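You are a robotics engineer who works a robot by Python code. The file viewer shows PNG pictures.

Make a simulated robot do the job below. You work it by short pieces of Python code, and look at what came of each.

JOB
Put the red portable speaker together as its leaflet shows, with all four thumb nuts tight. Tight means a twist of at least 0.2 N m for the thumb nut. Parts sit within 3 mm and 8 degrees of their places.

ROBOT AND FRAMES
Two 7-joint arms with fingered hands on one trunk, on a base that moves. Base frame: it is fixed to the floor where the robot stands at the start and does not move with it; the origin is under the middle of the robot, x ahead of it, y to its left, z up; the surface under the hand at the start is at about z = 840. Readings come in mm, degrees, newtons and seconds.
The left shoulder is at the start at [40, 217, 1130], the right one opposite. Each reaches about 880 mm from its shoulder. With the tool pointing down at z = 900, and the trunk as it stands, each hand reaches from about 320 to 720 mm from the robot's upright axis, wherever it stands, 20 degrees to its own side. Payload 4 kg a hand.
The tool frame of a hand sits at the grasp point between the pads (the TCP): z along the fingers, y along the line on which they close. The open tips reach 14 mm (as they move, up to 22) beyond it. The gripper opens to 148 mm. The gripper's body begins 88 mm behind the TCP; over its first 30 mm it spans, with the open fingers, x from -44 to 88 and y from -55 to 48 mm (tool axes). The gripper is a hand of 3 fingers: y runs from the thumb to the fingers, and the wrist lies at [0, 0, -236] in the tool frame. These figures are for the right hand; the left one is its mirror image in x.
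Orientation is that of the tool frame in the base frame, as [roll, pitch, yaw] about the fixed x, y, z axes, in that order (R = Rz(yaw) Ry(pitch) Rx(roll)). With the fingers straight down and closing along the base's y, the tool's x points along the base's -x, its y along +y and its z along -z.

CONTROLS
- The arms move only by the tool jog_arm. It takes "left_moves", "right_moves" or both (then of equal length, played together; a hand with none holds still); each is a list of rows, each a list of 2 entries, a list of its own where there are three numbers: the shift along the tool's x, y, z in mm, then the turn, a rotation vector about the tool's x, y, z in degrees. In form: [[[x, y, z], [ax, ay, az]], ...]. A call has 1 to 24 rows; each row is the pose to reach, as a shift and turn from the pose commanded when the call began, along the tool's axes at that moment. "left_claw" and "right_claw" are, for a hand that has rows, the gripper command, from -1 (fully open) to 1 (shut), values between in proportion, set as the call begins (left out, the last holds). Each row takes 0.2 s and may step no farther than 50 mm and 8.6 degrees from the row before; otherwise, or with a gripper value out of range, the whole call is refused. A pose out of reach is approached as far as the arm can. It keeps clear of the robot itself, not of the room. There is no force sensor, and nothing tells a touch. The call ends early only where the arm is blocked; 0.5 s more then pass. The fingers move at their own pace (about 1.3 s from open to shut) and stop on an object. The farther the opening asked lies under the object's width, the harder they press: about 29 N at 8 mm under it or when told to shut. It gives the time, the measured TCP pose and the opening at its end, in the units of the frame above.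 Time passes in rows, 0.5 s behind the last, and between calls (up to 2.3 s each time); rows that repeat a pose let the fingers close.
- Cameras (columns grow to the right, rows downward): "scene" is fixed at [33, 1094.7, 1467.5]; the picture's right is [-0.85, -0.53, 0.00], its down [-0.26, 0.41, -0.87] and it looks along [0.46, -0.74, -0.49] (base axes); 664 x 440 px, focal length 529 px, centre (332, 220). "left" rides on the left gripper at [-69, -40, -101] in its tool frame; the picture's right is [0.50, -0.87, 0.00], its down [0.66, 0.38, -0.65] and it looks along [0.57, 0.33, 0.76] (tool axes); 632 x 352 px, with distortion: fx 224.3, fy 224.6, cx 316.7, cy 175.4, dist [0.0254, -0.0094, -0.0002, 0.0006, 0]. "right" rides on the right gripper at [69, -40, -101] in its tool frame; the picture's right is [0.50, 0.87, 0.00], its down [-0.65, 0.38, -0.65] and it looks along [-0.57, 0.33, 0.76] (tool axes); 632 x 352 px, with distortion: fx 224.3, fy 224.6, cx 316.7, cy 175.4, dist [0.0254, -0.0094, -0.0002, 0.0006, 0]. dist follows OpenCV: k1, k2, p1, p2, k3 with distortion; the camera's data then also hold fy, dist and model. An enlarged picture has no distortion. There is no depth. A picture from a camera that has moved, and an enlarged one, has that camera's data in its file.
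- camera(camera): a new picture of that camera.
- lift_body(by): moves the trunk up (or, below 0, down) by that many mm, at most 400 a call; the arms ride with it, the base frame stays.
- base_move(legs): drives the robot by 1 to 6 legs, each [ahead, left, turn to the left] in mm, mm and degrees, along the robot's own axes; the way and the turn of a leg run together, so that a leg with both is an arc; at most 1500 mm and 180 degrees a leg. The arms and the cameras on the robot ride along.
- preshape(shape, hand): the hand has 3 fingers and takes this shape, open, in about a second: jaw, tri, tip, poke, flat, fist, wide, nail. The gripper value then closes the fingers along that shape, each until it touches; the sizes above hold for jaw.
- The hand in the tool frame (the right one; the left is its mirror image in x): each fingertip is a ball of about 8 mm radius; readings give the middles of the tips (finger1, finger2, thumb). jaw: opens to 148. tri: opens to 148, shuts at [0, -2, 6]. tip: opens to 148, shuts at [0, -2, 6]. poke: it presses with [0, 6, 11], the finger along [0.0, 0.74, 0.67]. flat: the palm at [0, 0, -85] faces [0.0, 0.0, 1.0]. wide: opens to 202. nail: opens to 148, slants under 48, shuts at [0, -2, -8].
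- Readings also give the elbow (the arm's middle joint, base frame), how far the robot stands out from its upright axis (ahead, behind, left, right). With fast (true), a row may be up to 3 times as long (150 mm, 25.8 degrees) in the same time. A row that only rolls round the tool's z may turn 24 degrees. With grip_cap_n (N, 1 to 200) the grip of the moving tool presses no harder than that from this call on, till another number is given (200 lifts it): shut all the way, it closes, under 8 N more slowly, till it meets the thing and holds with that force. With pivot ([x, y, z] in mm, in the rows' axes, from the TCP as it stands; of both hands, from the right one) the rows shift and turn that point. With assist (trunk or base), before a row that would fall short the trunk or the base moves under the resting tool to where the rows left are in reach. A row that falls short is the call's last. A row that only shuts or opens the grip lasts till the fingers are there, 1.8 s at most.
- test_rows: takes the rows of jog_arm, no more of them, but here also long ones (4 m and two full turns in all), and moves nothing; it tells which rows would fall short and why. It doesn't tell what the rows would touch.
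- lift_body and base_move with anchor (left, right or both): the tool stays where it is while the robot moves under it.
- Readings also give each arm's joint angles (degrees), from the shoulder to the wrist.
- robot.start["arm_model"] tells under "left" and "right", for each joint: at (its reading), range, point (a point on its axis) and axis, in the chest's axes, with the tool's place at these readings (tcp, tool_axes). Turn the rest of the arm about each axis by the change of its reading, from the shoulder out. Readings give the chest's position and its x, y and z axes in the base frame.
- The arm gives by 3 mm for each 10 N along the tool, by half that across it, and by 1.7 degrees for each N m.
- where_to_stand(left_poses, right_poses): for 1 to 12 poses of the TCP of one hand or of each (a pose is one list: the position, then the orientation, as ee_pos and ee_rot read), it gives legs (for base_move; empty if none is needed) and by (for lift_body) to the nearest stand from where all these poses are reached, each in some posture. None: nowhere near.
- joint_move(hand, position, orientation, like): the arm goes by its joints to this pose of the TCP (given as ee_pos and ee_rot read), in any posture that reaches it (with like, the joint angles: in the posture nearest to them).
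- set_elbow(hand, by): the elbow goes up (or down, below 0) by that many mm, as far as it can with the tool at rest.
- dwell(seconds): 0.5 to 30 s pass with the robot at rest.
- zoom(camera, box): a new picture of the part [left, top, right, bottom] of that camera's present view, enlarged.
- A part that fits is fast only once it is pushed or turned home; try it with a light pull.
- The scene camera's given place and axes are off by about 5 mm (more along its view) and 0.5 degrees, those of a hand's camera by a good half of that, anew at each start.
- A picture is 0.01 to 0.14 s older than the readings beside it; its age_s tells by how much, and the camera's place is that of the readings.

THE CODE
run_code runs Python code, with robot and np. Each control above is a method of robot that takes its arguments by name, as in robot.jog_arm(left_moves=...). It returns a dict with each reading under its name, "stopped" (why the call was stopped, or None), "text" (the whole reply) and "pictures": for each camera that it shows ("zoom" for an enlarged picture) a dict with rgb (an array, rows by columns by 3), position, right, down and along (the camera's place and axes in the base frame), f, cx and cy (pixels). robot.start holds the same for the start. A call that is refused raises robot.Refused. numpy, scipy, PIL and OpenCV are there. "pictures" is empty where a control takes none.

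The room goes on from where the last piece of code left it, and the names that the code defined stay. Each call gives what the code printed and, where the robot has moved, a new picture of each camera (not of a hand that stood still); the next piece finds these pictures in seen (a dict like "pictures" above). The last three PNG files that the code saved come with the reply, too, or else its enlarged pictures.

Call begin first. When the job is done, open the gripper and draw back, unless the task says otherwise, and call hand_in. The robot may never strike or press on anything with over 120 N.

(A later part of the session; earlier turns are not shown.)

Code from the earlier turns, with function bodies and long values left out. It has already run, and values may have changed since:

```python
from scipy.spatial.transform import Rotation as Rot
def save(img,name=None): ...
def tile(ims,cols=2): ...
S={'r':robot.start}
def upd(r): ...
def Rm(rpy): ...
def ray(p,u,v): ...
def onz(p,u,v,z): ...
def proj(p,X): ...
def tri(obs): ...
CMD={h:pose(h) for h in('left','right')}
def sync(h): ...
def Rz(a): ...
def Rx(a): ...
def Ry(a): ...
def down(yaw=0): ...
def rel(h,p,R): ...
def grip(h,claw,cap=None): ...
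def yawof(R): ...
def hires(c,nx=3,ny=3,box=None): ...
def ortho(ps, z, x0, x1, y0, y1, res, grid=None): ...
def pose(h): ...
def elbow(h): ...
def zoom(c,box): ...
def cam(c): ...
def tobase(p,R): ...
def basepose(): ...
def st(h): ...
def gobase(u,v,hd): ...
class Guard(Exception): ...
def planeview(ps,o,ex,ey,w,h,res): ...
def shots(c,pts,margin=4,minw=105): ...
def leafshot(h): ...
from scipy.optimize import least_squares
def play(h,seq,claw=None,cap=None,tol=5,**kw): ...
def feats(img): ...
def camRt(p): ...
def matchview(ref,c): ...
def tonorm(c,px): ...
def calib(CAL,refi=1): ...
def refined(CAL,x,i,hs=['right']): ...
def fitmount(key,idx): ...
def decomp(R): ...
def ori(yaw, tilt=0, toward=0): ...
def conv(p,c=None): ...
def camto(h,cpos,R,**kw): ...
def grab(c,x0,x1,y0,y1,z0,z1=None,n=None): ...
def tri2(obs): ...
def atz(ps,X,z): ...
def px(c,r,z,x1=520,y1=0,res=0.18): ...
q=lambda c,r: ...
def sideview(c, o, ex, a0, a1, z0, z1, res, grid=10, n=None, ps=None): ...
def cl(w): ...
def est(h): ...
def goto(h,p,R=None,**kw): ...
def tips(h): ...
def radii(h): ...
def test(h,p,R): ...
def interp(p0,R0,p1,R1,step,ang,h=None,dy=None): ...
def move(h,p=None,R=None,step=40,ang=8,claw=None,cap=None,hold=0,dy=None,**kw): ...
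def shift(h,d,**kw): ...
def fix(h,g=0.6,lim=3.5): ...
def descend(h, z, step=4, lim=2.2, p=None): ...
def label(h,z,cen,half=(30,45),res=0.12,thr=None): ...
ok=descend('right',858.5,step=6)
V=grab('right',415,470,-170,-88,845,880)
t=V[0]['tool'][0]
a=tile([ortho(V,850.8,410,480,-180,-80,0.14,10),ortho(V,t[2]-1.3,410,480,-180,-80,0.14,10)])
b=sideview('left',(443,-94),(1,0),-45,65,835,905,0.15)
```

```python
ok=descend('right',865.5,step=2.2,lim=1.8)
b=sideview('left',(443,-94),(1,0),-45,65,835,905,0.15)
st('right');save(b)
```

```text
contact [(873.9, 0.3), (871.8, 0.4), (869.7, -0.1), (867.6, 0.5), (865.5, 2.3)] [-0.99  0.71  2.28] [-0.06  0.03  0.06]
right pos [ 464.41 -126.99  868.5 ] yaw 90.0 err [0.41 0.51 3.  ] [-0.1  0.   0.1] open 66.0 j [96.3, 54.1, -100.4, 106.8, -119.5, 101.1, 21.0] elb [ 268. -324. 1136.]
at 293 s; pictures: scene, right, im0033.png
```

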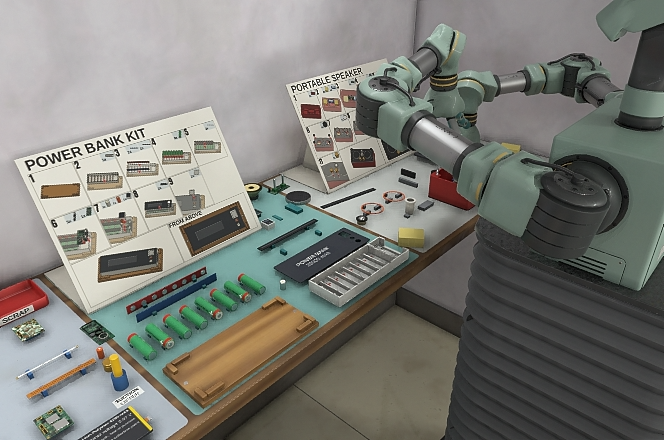

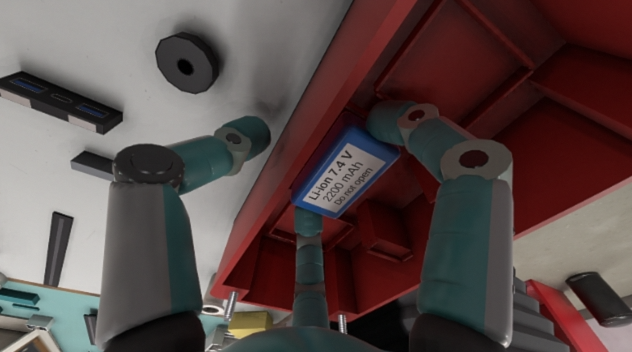

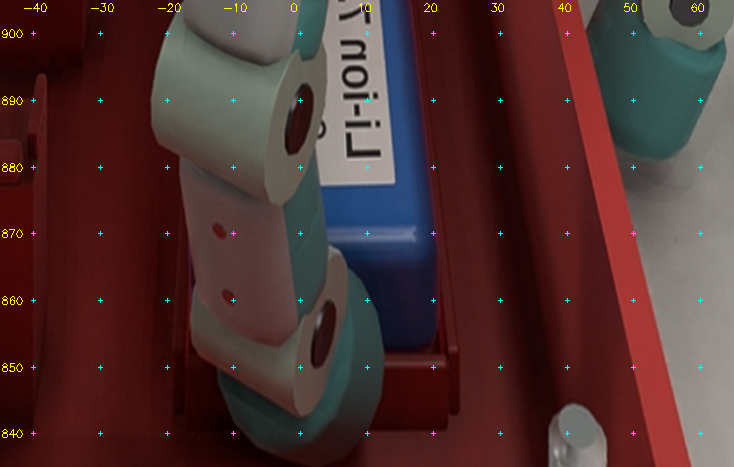

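```python
shift('right',[0,0,2.5])
grip('right',cl(84),cap=5);print(S['r']['right_fingertips'])
move('right',[464,-127.5,950],step=15)
V=grab('right',415,470,-170,-88,845,880)
save(ortho(V,860.4,410,480,-180,-80,0.14,10))
save(sideview('left',(443,-94),(1,0),-45,65,835,905,0.15))
```

```text
[[43.3, 25.5, 6.8], [-44.4, 26.5, 6.3], [-0.2, -49.3, 5.9]]
at 299 s; pictures: scene, right, im0034.png, im0035.png
```

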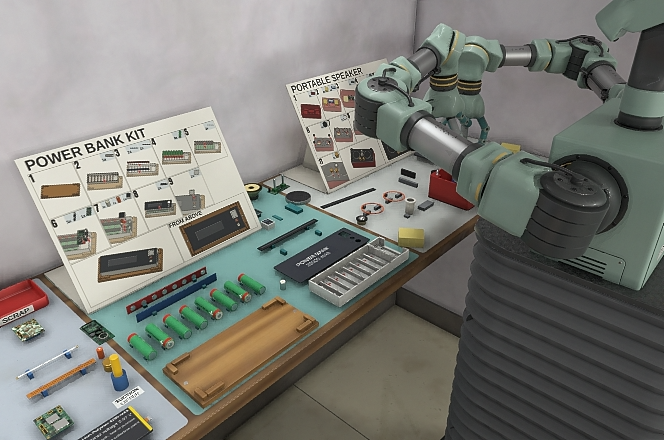

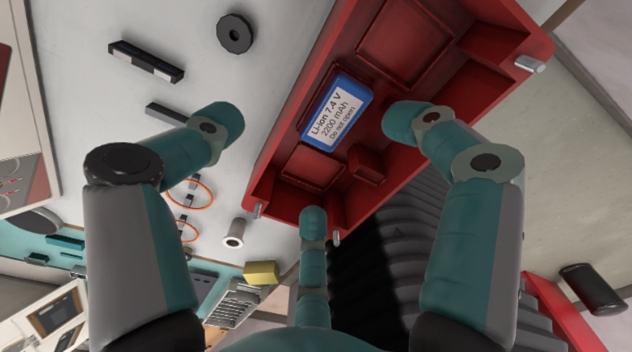

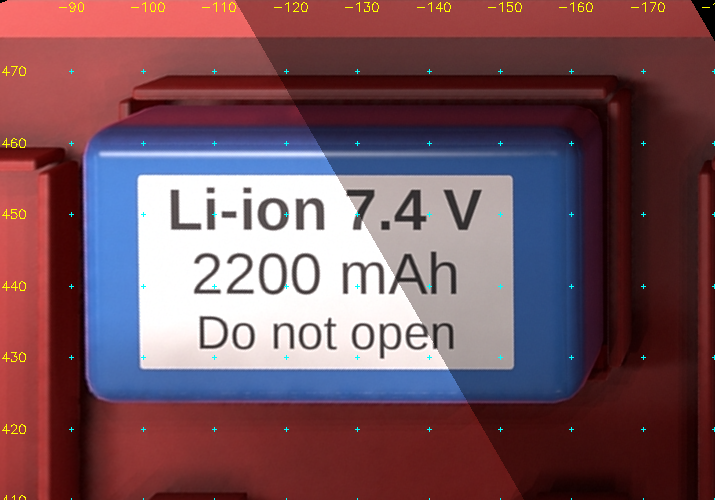

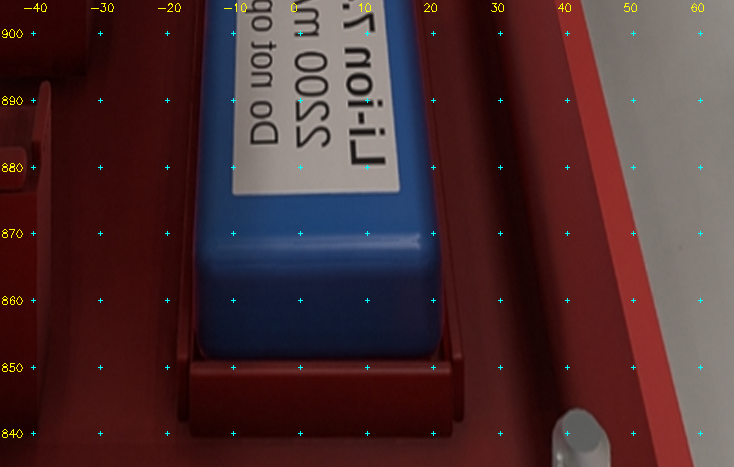

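```python
def press(h,z,step=2,maxe=8):
    p0,R=CMD[h];e0=est(h)[0]-p0;n=int(np.ceil(abs(p0[2]-z)/step-1e-6));log=[]
    for k in range(1,n+1):
        move(h,[p0[0],p0[1],p0[2]+(z-p0[2])*k/n],R,tol=99);pe,Re=est(h);e=pe-CMD[h][0]-e0
        log.append((round(float(CMD[h][0][2]),1),round(float(pe[2]),1),round(float(e[2]),1)))
        if e[2]>maxe: break
    print('press (cmd,meas,give)',log,'lateral',e[:2])
move('right',[454,-128.5,965])
upd(robot.preshape(shape='flat',hand='right'))
goto('right',[454,-128.5,902],step=15);print(tips('right'))
press('right',876,step=2,maxe=7)
print(tips('right'))
save(sideview('left',(443,-94),(1,0),-45,65,835,905,0.15))
```

```text
WARN err [ 3.03 -3.85 -1.6 ]
[[ 442.31 -142.72  887.72]
 [ 447.06 -112.93  886.27]
 [ 420.53 -128.34  912.1 ]]
press (cmd,meas,give) [(900.0, 900.1, 0.3), (898.0, 899.4, 1.6), (896.0, 896.8, 1.0), (894.0, 895.0, 1.2), (892.0, 893.2, 1.4), (890.0, 893.2, 3.4), (888.0, 891.7, 3.8), (886.0, 889.7, 3.8), (884.0, 887.5, 3.6), (882.0, 887.4, 5.6), (880.0, 886.6, 6.8), (878.0, 886.1, 8.3)] lateral [ 0.74 -1.14]
[[ 442.03 -141.81  872.67]
 [ 447.83 -113.91  871.56]
 [ 420.38 -129.13  896.96]]
at 310 s; pictures: scene, right, im0036.png
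```

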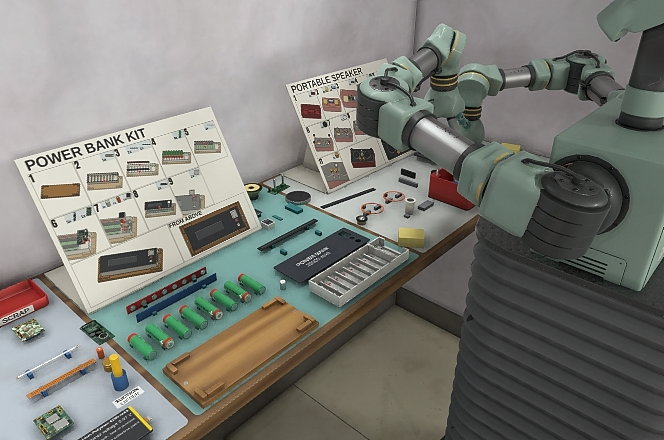

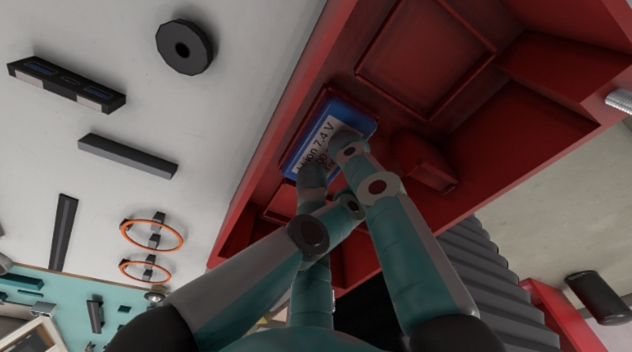

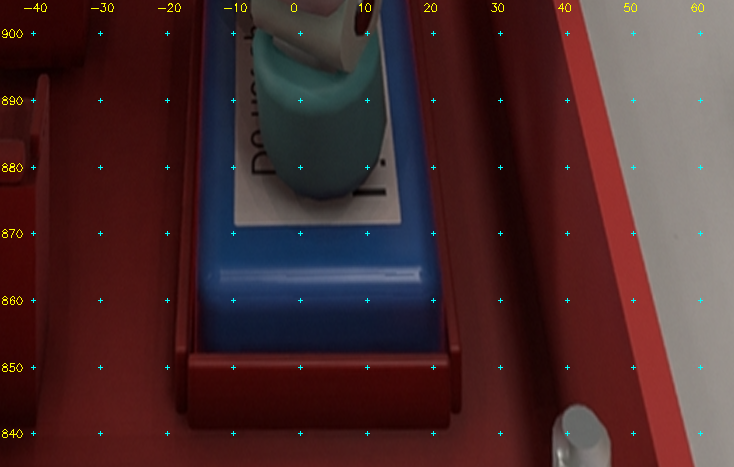

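```python
move('right',[454,-128.5,965],step=20)
camto('left',[440,480,1110],ori(120,25,-90));
upd(robot.preshape(shape='jaw',hand='right'))
def hd(a): return np.array([np.cos(np.radians(a)),np.sin(np.radians(a)),0])
Rf=ori(35.1,6,-54.9)
cf=np.array([386.06,204.1,858])-2*hd(125.1)
pf=cf-Rf@[0,21.4,6.5];print(pf)
move('right',[420,100,965],Rf,claw=cl(78))
goto('right',pf+[0,0,40],Rf);st('right')
upd(robot.dwell(seconds=1.5))
V=grab('right',345,430,160,245,840,865)
save(ortho(V,862,335,440,150,260,0.14,10))
```

```text
[399.06 185.61 866.7 ]
right pos [400.22 186.94 906.8 ] yaw 35.2 err [1.16 1.33 0.1 ] [-0.02 -0.14  0.1 ] open 77.5 j [92.5, 8.9, -87.2, 108.0, -131.1, 120.7, 112.5] elb [ 396.  -75. 1134.]
at 323 s; pictures: scene, right, left, im0037.png
```

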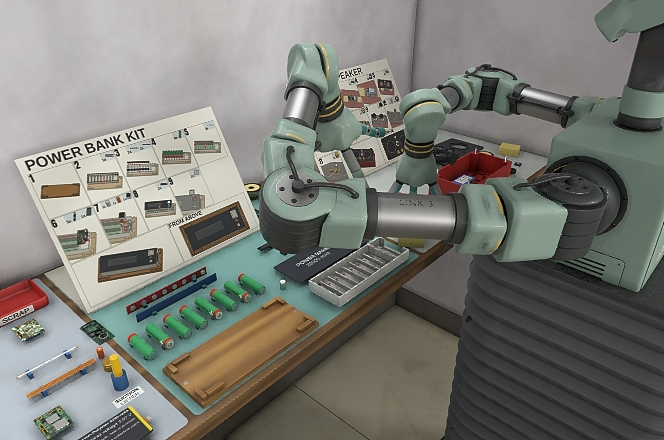

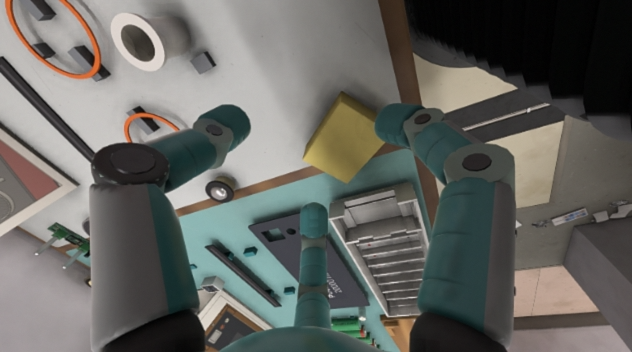

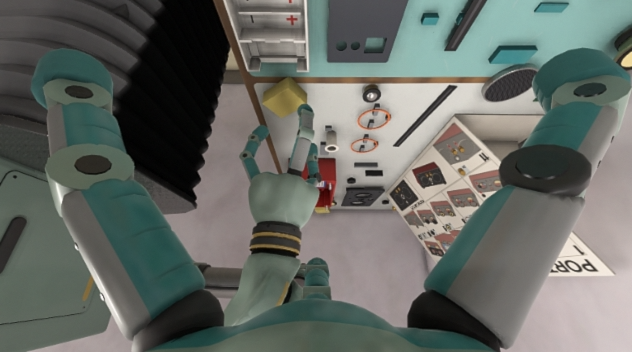

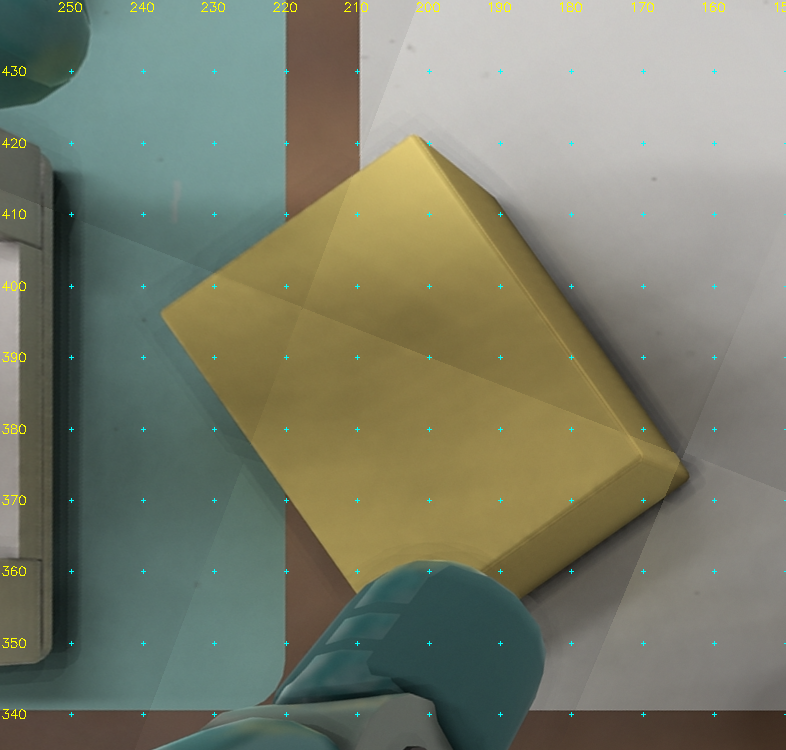

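```python
move('right',pf+[0,0,16])
ok=descend('right',pf[2],step=5.5)
if ok:
    grip('right',cl(64),cap=4);print(S['r']['right_fingertips'],S['r']['right_opening'])
    grip('right',cl(40),cap=4);print(S['r']['right_fingertips'],S['r']['right_opening'])
    V=grab('right',345,430,160,245,840,865);t0=V[0]['tool'];print(t0[0])
    a=ortho(V,862,335,440,150,260,0.14,10)
    shift('right',[0,0,20],step=7)
    V=grab('right',345,430,160,245,860,885);t1=V[0]['tool'];print(t1[0],S['r']['right_fingertips'])
    b=ortho(V,862+t1[0][2]-t0[0][2],335,440,150,260,0.14,10)
    save(tile([a,b]))
```

```text
descended [(877.4, 0.6), (872.0, 0.7), (866.7, -0.7)]
[[35.3, 20.1, 5.5], [-34.8, 19.7, 5.8], [0.5, -38.7, 4.6]] 64.2
[[33.9, 16.0, 6.2], [-34.6, 15.4, 5.7], [0.1, -32.3, 5.3]] 55.7
[398.1  186.25 866.28]
[399.54 186.61 887.52] [[33.9, 16.0, 6.2], [-34.6, 15.4, 5.7], [0.1, -32.3, 5.3]]
at 336 s; pictures: scene, right, im0038.png
```

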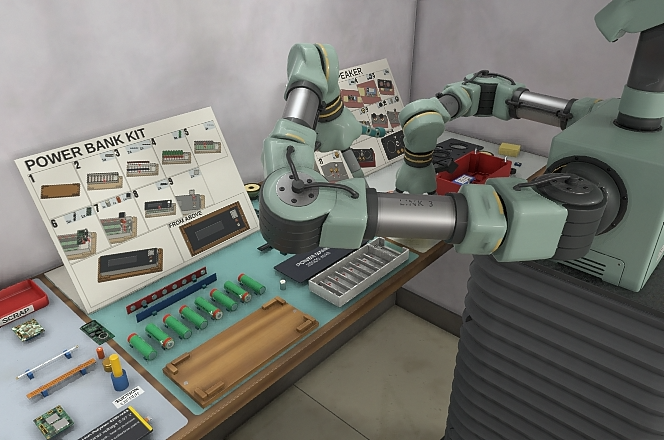

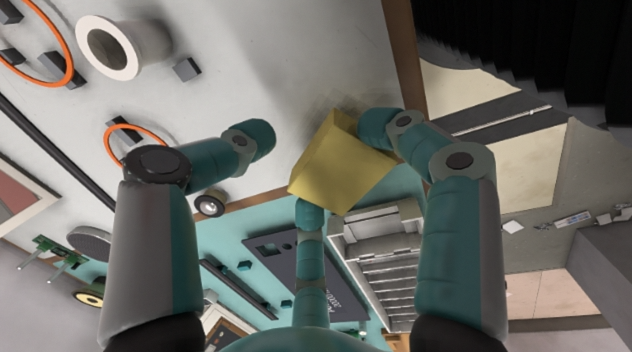

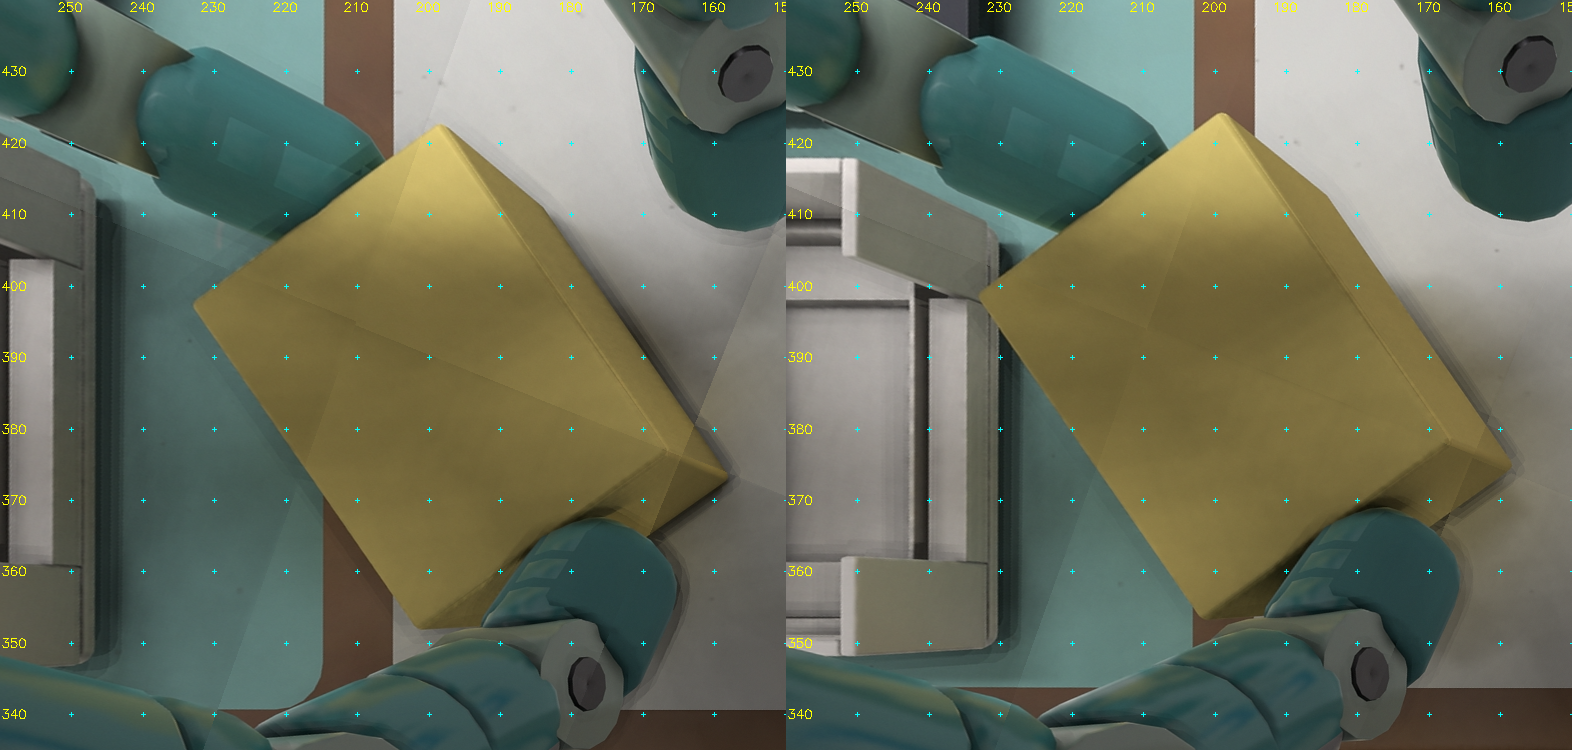

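```python
def fitpose(obs,T0,pri=None):
    # obs: (camera position, point on the ray, model point)
    p0,R0=T0
    def f(x):
        R=Rot.from_rotvec(x[3:],degrees=True).as_matrix()@R0;r=[]
        for o,X,m in obs:
            d=np.array(X)-o;d/=np.linalg.norm(d);w=p0+x[:3]+R@np.array(m,float)-o
            r+=list((w-d*(w@d))/0.15)
        if pri is not None: r+=list(x/np.array(pri))
        return np.array(r)
    s=least_squares(f,np.zeros(6));R=Rot.from_rotvec(s.x[3:],degrees=True).as_matrix()@R0
    print('fit',p0+s.x[:3],'rpy',Rot.from_matrix(R).as_euler('xyz',degrees=True),'rms',round(float(np.sqrt(np.mean(s.fun**2))*.15),2))
    return p0+s.x[:3],R
def inhand(T,tool): return tool[1].T@(T[0]-tool[0]),tool[1].T@T[1]
def toolfor(G,p,R):
    Rt=R@G[1].T;return np.array(p,float)-Rt@G[0],Rt
zz=862+t1[0][2]-t0[0][2];o=V[0]['position']
q=lambda c,r: px(c-786,r,zz,440,260,0.14)
a_,b_=27.8,21.95
obs=[(o,q(1221,112),(a_,-b_,0)),(o,q(979,295),(a_,b_,0)),(o,q(1205,621),(-a_,b_,0)),(o,q(1451,440),(-a_,-b_,0)),(o,q(1511,466),(-a_,-b_,-23)),(o,q(1327,194),(a_,-b_,-23))]
T=fitpose(obs,(np.array([388.6,200,zz]),Rz(35)),pri=[9,9,.4,9,9,9])
G=inhand(T,t1);print(G[0])
HY=-0.18;HC=np.array([423.4,-128.9,0])
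def hp(a,b,z): return HC+Rz(HY)@np.array([a,b,z])
pt,Rt=toolfor(G,hp(0,71.9,871),Rz(HY));print(pt,decomp(Rt))
move('right',CMD['right'][0]*[1,1,0]+[0,0,960],step=25)
goto('right',[pt[0],pt[1],960],Rt,step=30)
camto('left',[423,190,1085],ori(120,15,-90));st('left')
goto('right',pt+[0,0,42],Rt,step=15);st('right')
save(sideview('left',(423.4,-50),(1,0),-70,70,835,970,0.15))
```

```text
fit [388.51 200.49 882.92] rpy [-2.84 -0.18 34.56] rms 0.14
[ 1.05 18.09  2.68]
[424.8  -74.9  874.71] (array([-0.06,  0.  ,  0.  ]), np.float64(0.3893572119511788))
left pos [ 421.76   79.75 1006.6 ] yaw 120.9 err [-0.7  -0.41  1.49] [-0.4   0.18 -0.05] open 201.0 j [95.2, 8.3, -73.8, 97.9, -118.3, 110.2, 85.7] elb [ 392.  410. 1157.]
right pos [424.28 -75.06 916.3 ] yaw 0.5 err [-0.52 -0.17 -0.41] [0.2  0.03 0.11] open 55.6 j [92.3, 49.6, -84.9, 117.4, -128.7, 121.7, 115.6] elb [ 287. -308. 1128.]
at 348 s; pictures: scene, right, left, im0039.png
```

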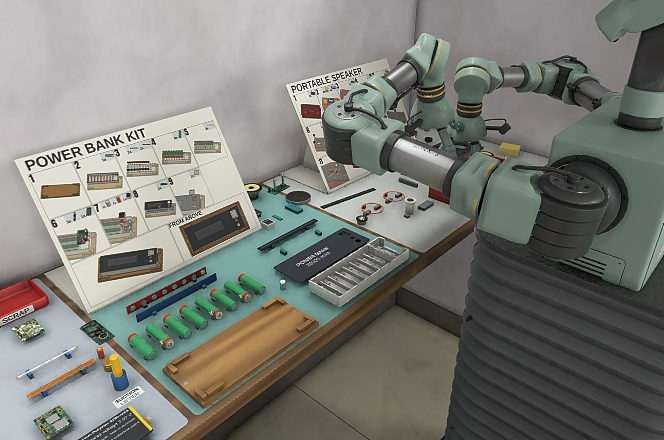

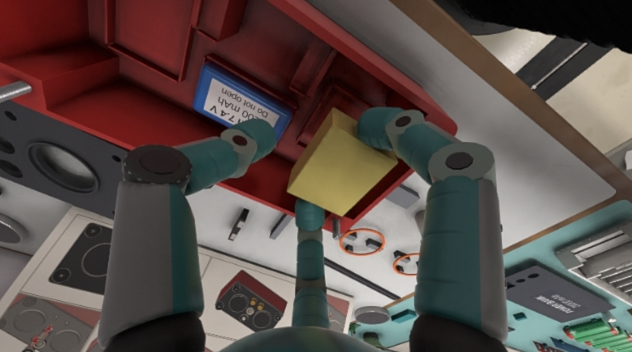

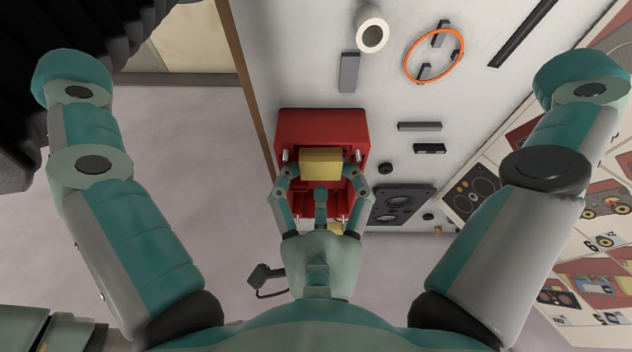

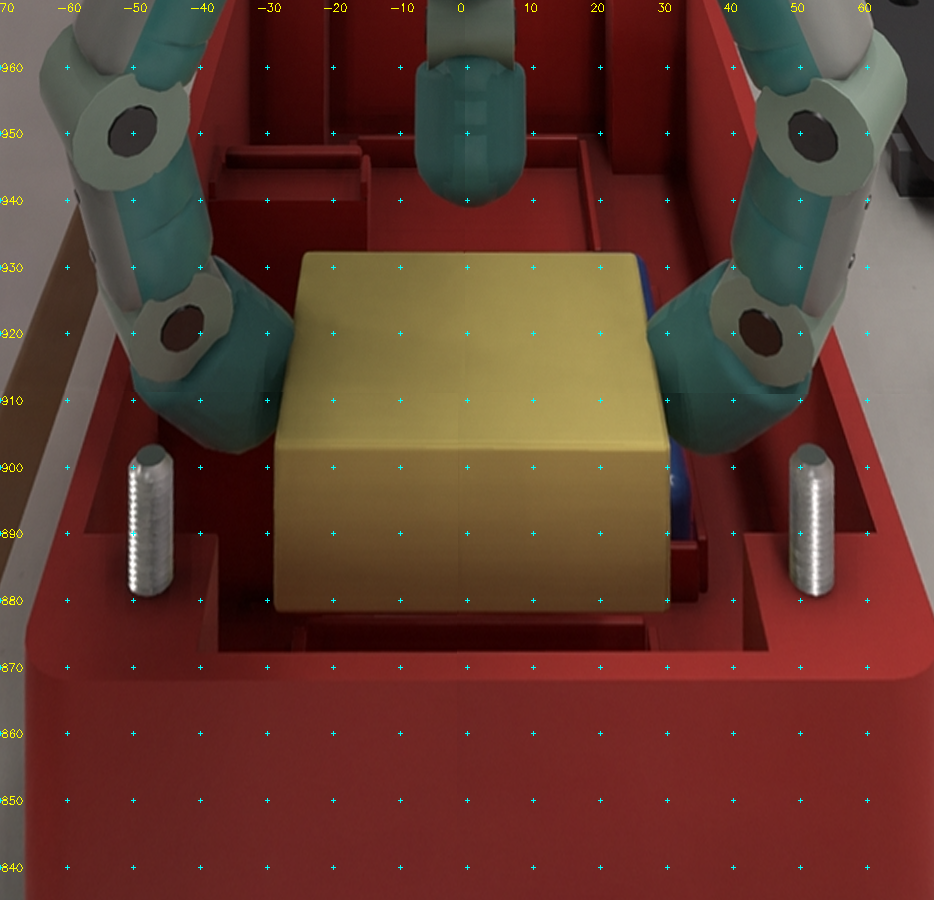

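```python
grip('right',cl(50),cap=2);print(S['r']['right_fingertips'],S['r']['right_opening'])
grip('right',cl(50),cap=1);move('right',hold=3);print(S['r']['right_fingertips'],S['r']['right_opening'])
V=grab('right',385,460,-90,-25,850,915);t1=V[0]['tool'];print(t1[0])
zz=(t1[0]+t1[1]@G[0])[2];print(zz)
save(tile([ortho(V,zz,375,470,-100,-15,0.12,10),ortho(V,849.3,375,470,-100,-15,0.12,10)]))
save(sideview('left',(423.4,-57),(1,0),-70,70,870,970,0.15))
```

```text
[[33.8, 18.6, 6.1], [-33.5, 18.4, 5.4], [0.1, -34.6, 5.0]] 58.8
[[35.6, 18.1, 5.6], [-33.5, 18.4, 5.4], [-0.3, -34.0, 5.7]] 57.6
[424.22 -75.14 916.38]
912.7299985715767
at 361 s; pictures: scene, im0040.png, im0041.png
```

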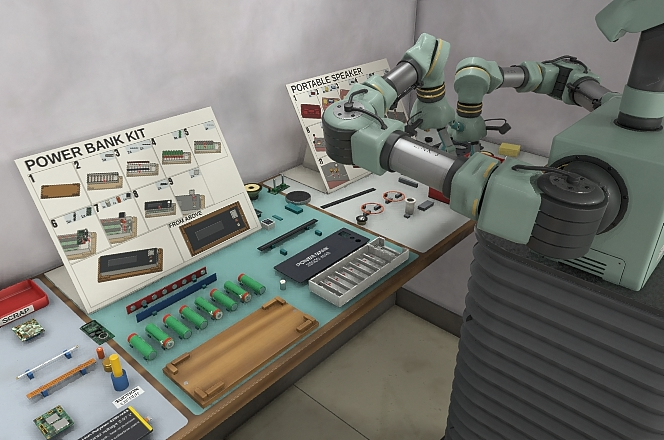

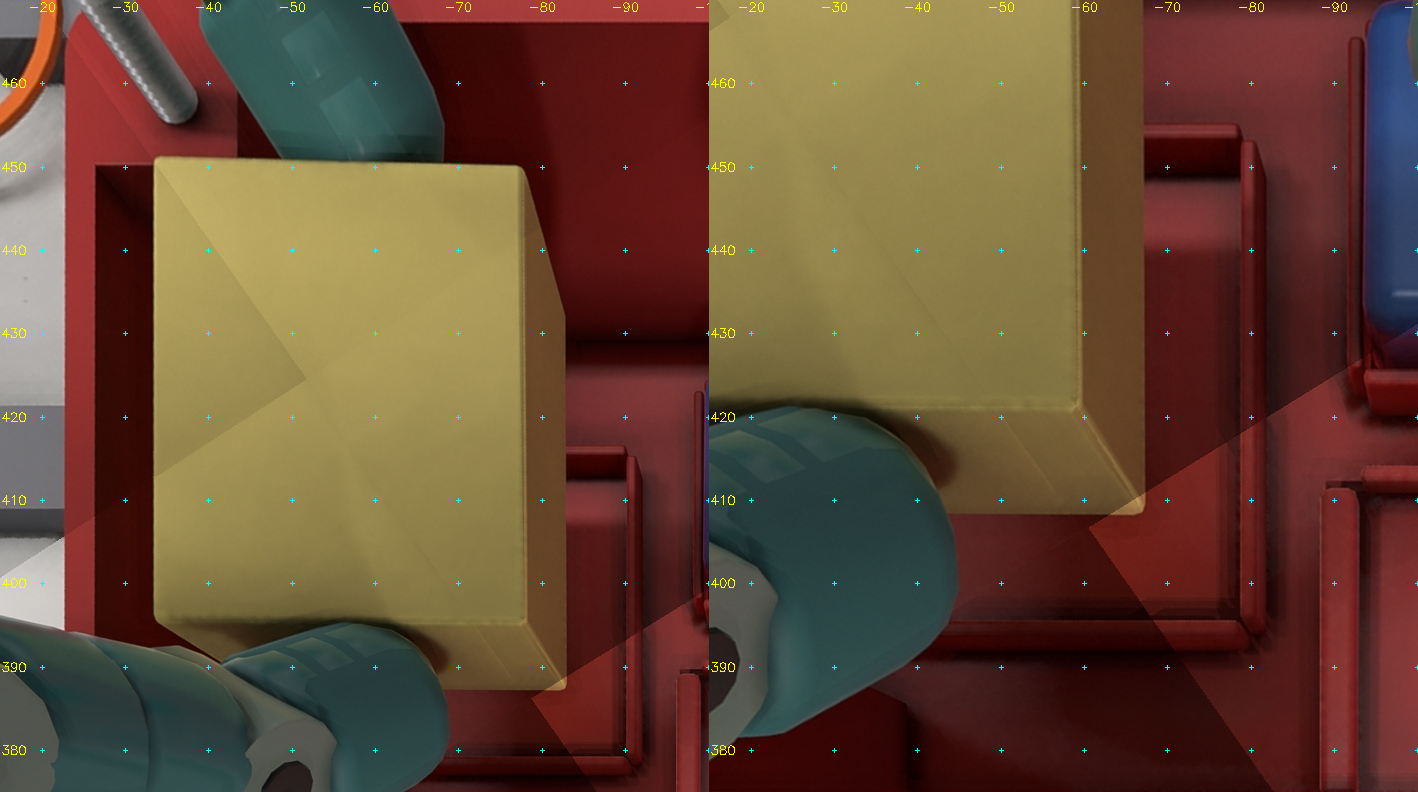

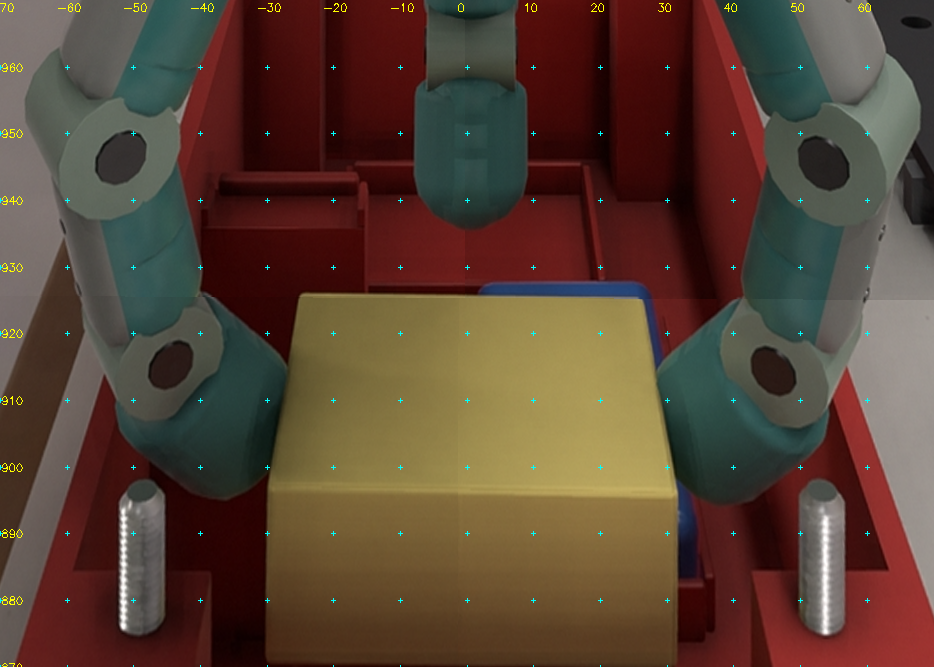

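```python
o=V[0]['position'];q=lambda c,r: px(c,r,zz,470,-15,0.12)
obs=[(o,q(523,166),(a_,-b_,0)),(o,q(154,157),(a_,b_,0)),(o,q(154,621),(-a_,b_,0)),(o,q(526,624),(-a_,-b_,0)),(o,q(566,689),(-a_,-b_,-23)),(o,q(565,315),(a_,-b_,-23))]
T=fitpose(obs,(np.array([423.4,-56,zz]),Rz(0)),pri=[9,9,.4,9,9,9])
grip('right',cl(61),cap=1);print(S['r']['right_fingertips'],S['r']['right_opening'])
ok=descend('right',895,step=3,lim=1.5)
V=grab('right',385,460,-90,-25,850,895);t1=V[0]['tool'];print(t1[0])
zz=(t1[0]+t1[1]@G[0])[2];print(zz)
save(tile([ortho(V,zz,375,470,-100,-15,0.12,10),ortho(V,849.3,375,470,-100,-15,0.12,10)]))
save(sideview('left',(423.4,-57),(1,0),-70,70,850,950,0.15))
```

```text
fit [423.06 -55.81 912.61] rpy [2.03 0.66 0.39] rms 0.07
[[35.5, 18.6, 5.9], [-34.1, 18.4, 6.1], [-0.4, -38.1, 5.8]] 61.9
contact [(914.0, 0.7), (911.3, 0.2), (908.6, 1.0), (905.9, 1.4), (903.1, 1.3), (900.4, 1.1), (897.7, 1.5), (895.0, 1.8)] [0.56 0.9  1.77] [0.23 0.06 0.01]
[424.78 -74.23 896.44]
892.7994856834996
at 369 s; pictures: scene, right, im0042.png, im0043.png
```

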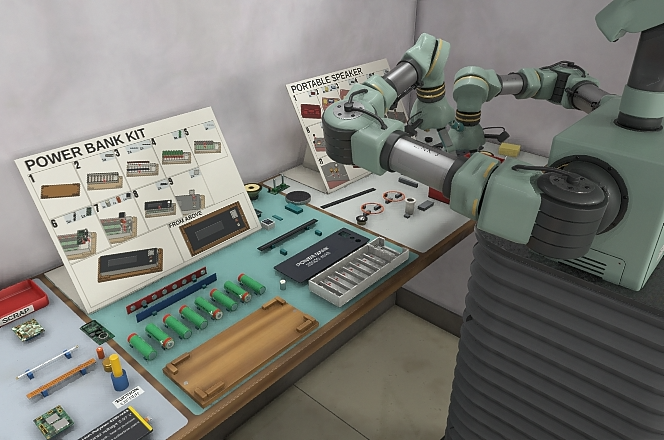

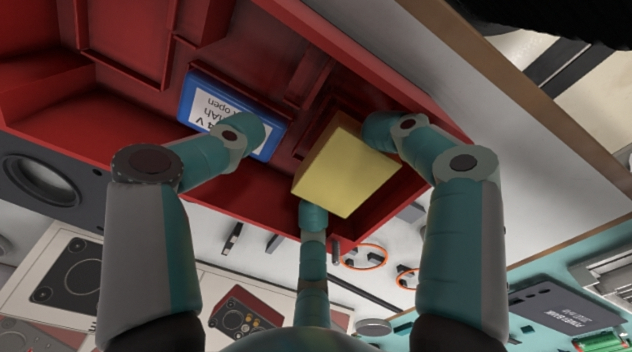

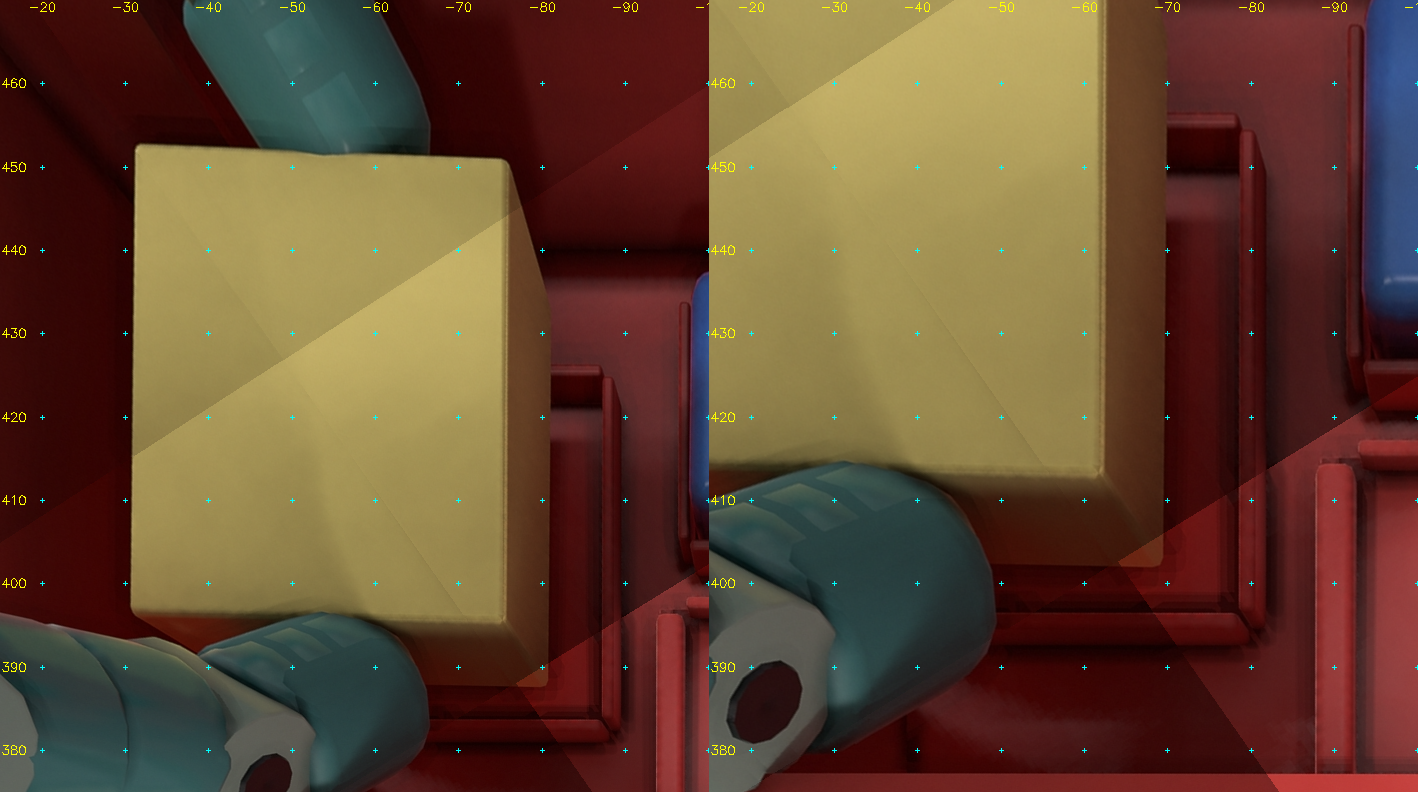

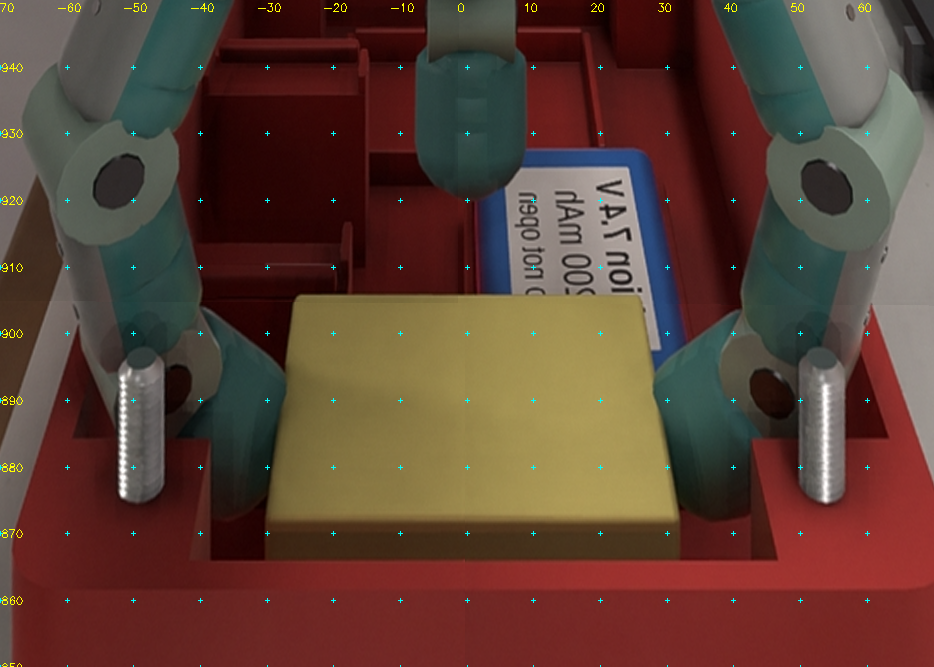

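```python
shift('right',[0.9,-3.5,0])
p0=CMD['right'][0].copy()
for k in range(7):
    move('right',p0-[0,0,2*(k+1)]);t=est('right')[0];e=t-CMD['right'][0]
    print(round(CMD['right'][0][2],1),e,S['r']['right_fingertips'][:2])
    if e[2]>2.8 or min(abs(x[0]) for x in S['r']['right_fingertips'][:2])<32: break
save(sideview('left',(423.4,-57),(1,0),-70,70,850,950,0.15))
```

```text
893.0 [ 0.07 -0.32  0.84] [[32.6, 18.7, 6.4], [-34.1, 20.1, 6.2]]
891.0 [-0.28 -0.66  0.58] [[34.6, 18.7, 5.1], [-34.4, 19.4, 5.9]]
889.0 [-0.09 -0.82  0.78] [[33.9, 20.0, 5.7], [-32.8, 18.8, 6.0]]
887.0 [-1.27 -0.18  0.38] [[33.0, 18.8, 5.7], [-34.2, 19.5, 6.4]]
885.0 [ 0.16 -0.89  2.12] [[33.0, 18.8, 5.7], [-34.2, 19.5, 6.4]]
883.0 [ 0.39 -0.84  2.02] [[33.0, 18.8, 5.7], [-33.1, 19.7, 6.1]]
881.0 [ 0.84 -0.26  3.86] [[33.0, 18.8, 5.7], [-34.5, 18.8, 6.0]]
at 375 s; pictures: scene, right, im0044.png
```

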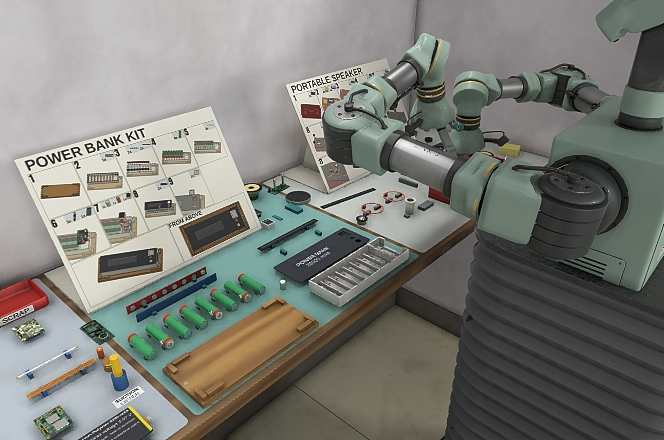

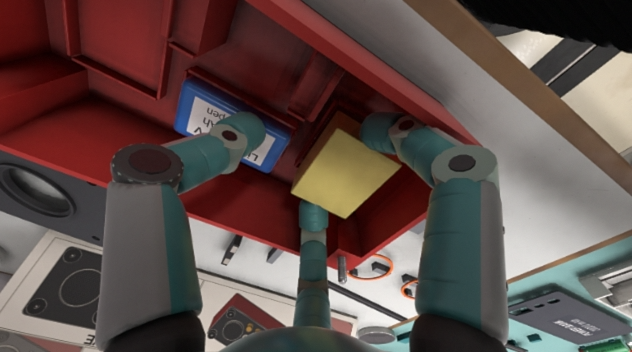

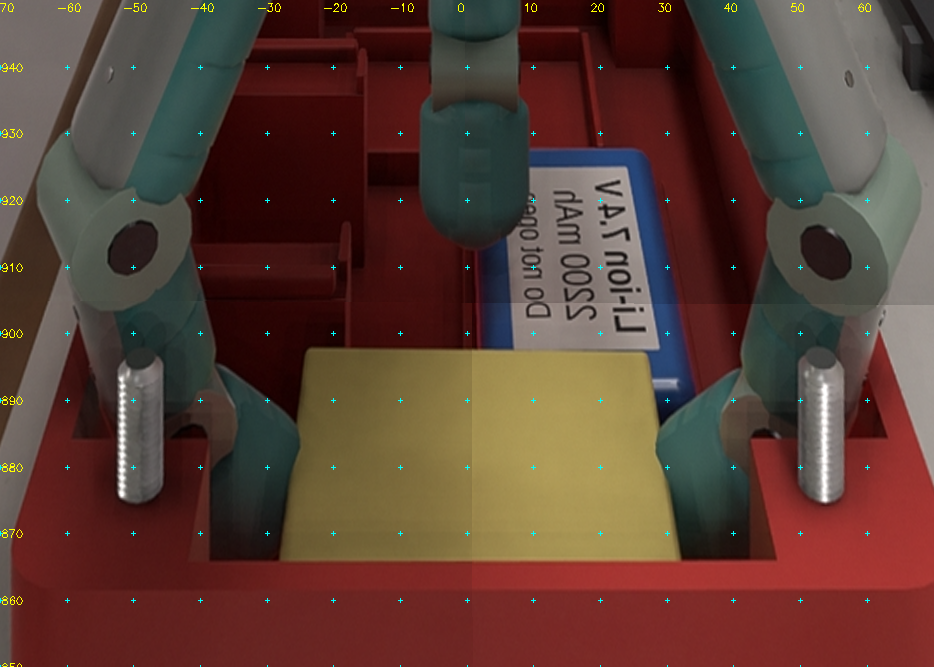

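```python
move('right',[*CMD['right'][0][:2],891],step=4)
grip('right',cl(64.2),cap=1);print(S['r']['right_fingertips'],S['r']['right_opening'])
V=grab('right',385,460,-90,-25,850,895);t1=V[0]['tool'];print(t1[0])
zz=(t1[0]+t1[1]@G[0])[2];print(zz)
save(tile([ortho(V,zz,375,470,-100,-15,0.12,10),ortho(V,850.5,375,470,-100,-15,0.12,10)]))
save(sideview('left',(423.4,-57),(1,0),-70,70,850,950,0.15))
```

```text
[[33.2, 18.6, 4.9], [-34.5, 19.1, 6.1], [0.1, -40.4, 6.9]] 63.4
[425.48 -79.27 892.86]
889.0832101878734
at 377 s; pictures: scene, right, im0045.png, im0046.png
```

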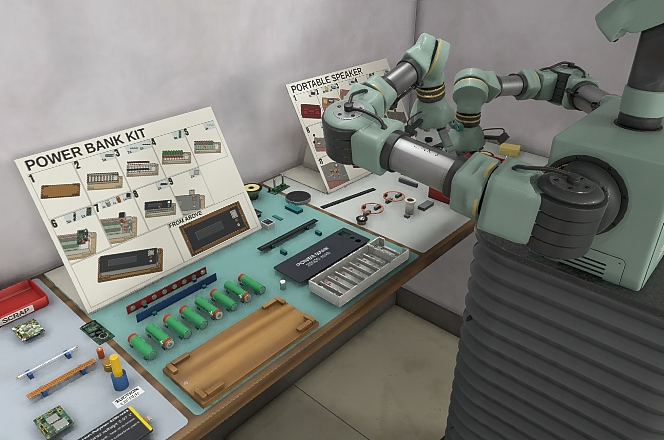

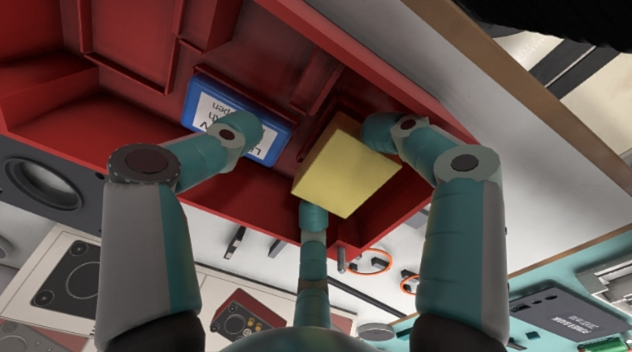

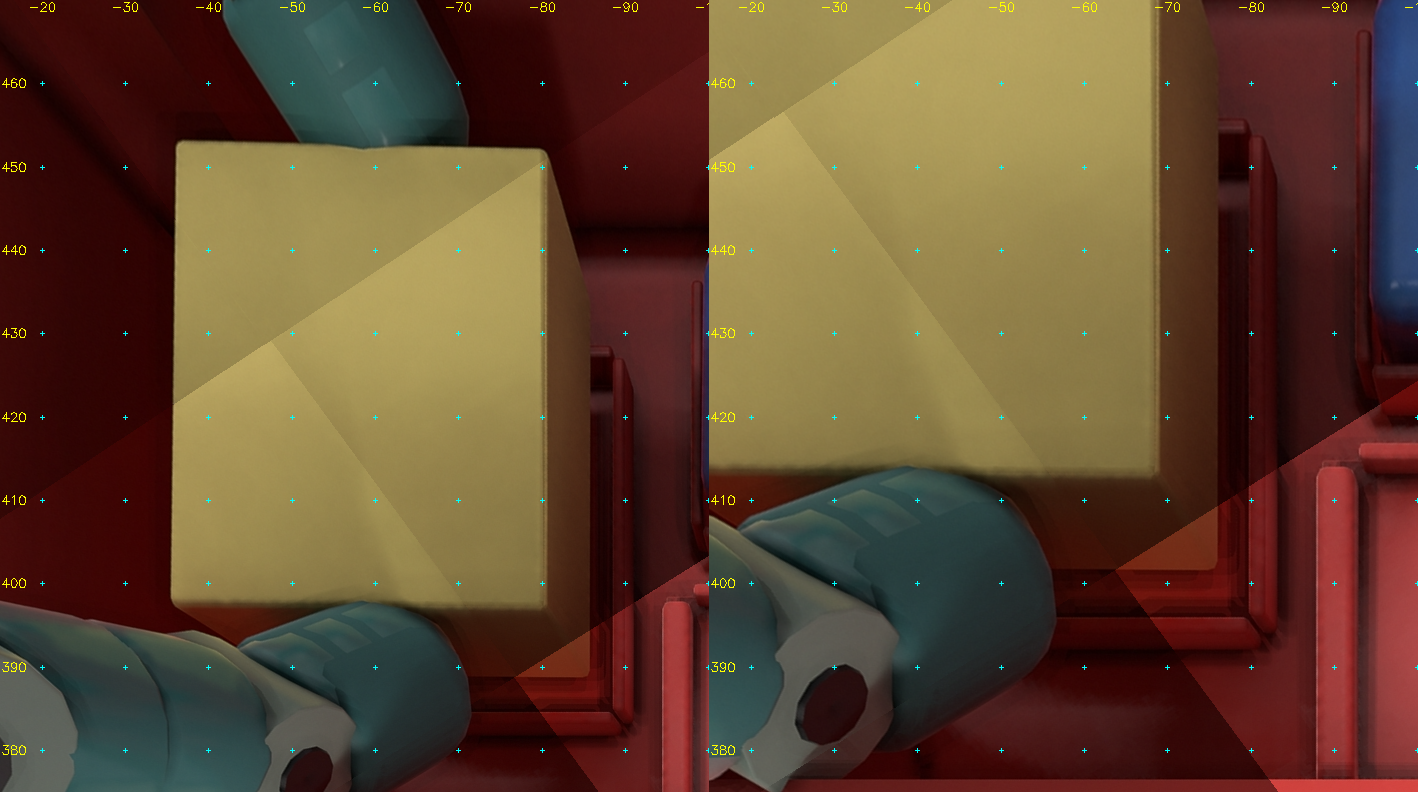

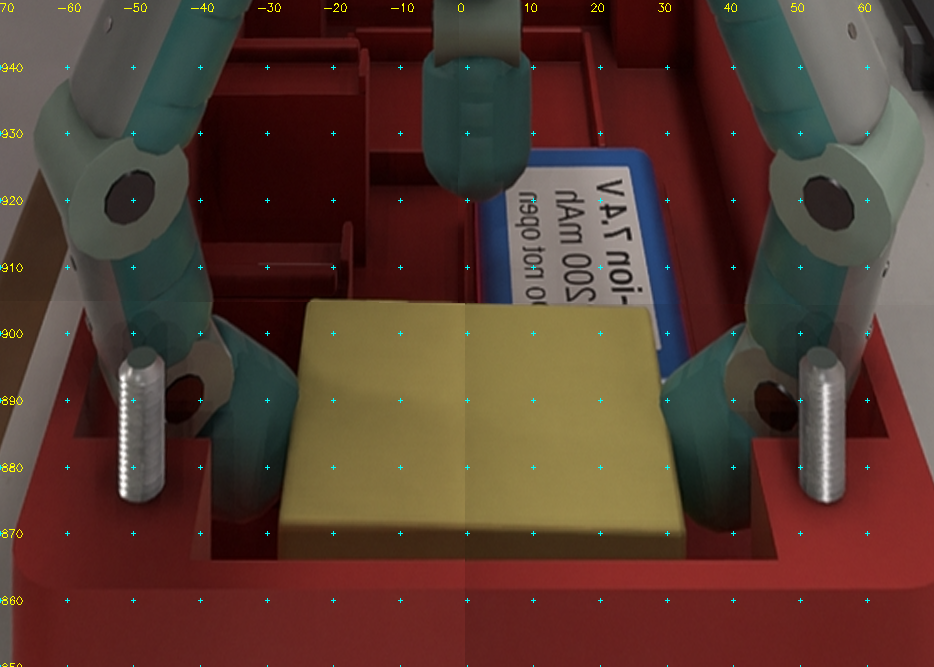

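```python
grip('right',cl(69),cap=1);print(S['r']['right_fingertips'],S['r']['right_opening'])
move('right',hold=2)
V=grab('right',385,460,-90,-25,850,895);t1=V[0]['tool'];print(t1[0])
save(tile([ortho(V,872,375,470,-100,-15,0.12,10),ortho(V,850.5,375,470,-100,-15,0.12,10)]))
save(sideview('left',(423.4,-57),(1,0),-70,70,850,950,0.15))
```

```text
[[34.7, 22.0, 4.5], [-33.5, 22.0, 4.9], [0.0, -42.4, 6.1]] 67.6
[425.53 -78.99 893.16]
at 379 s; pictures: scene, right, im0047.png, im0048.png
```

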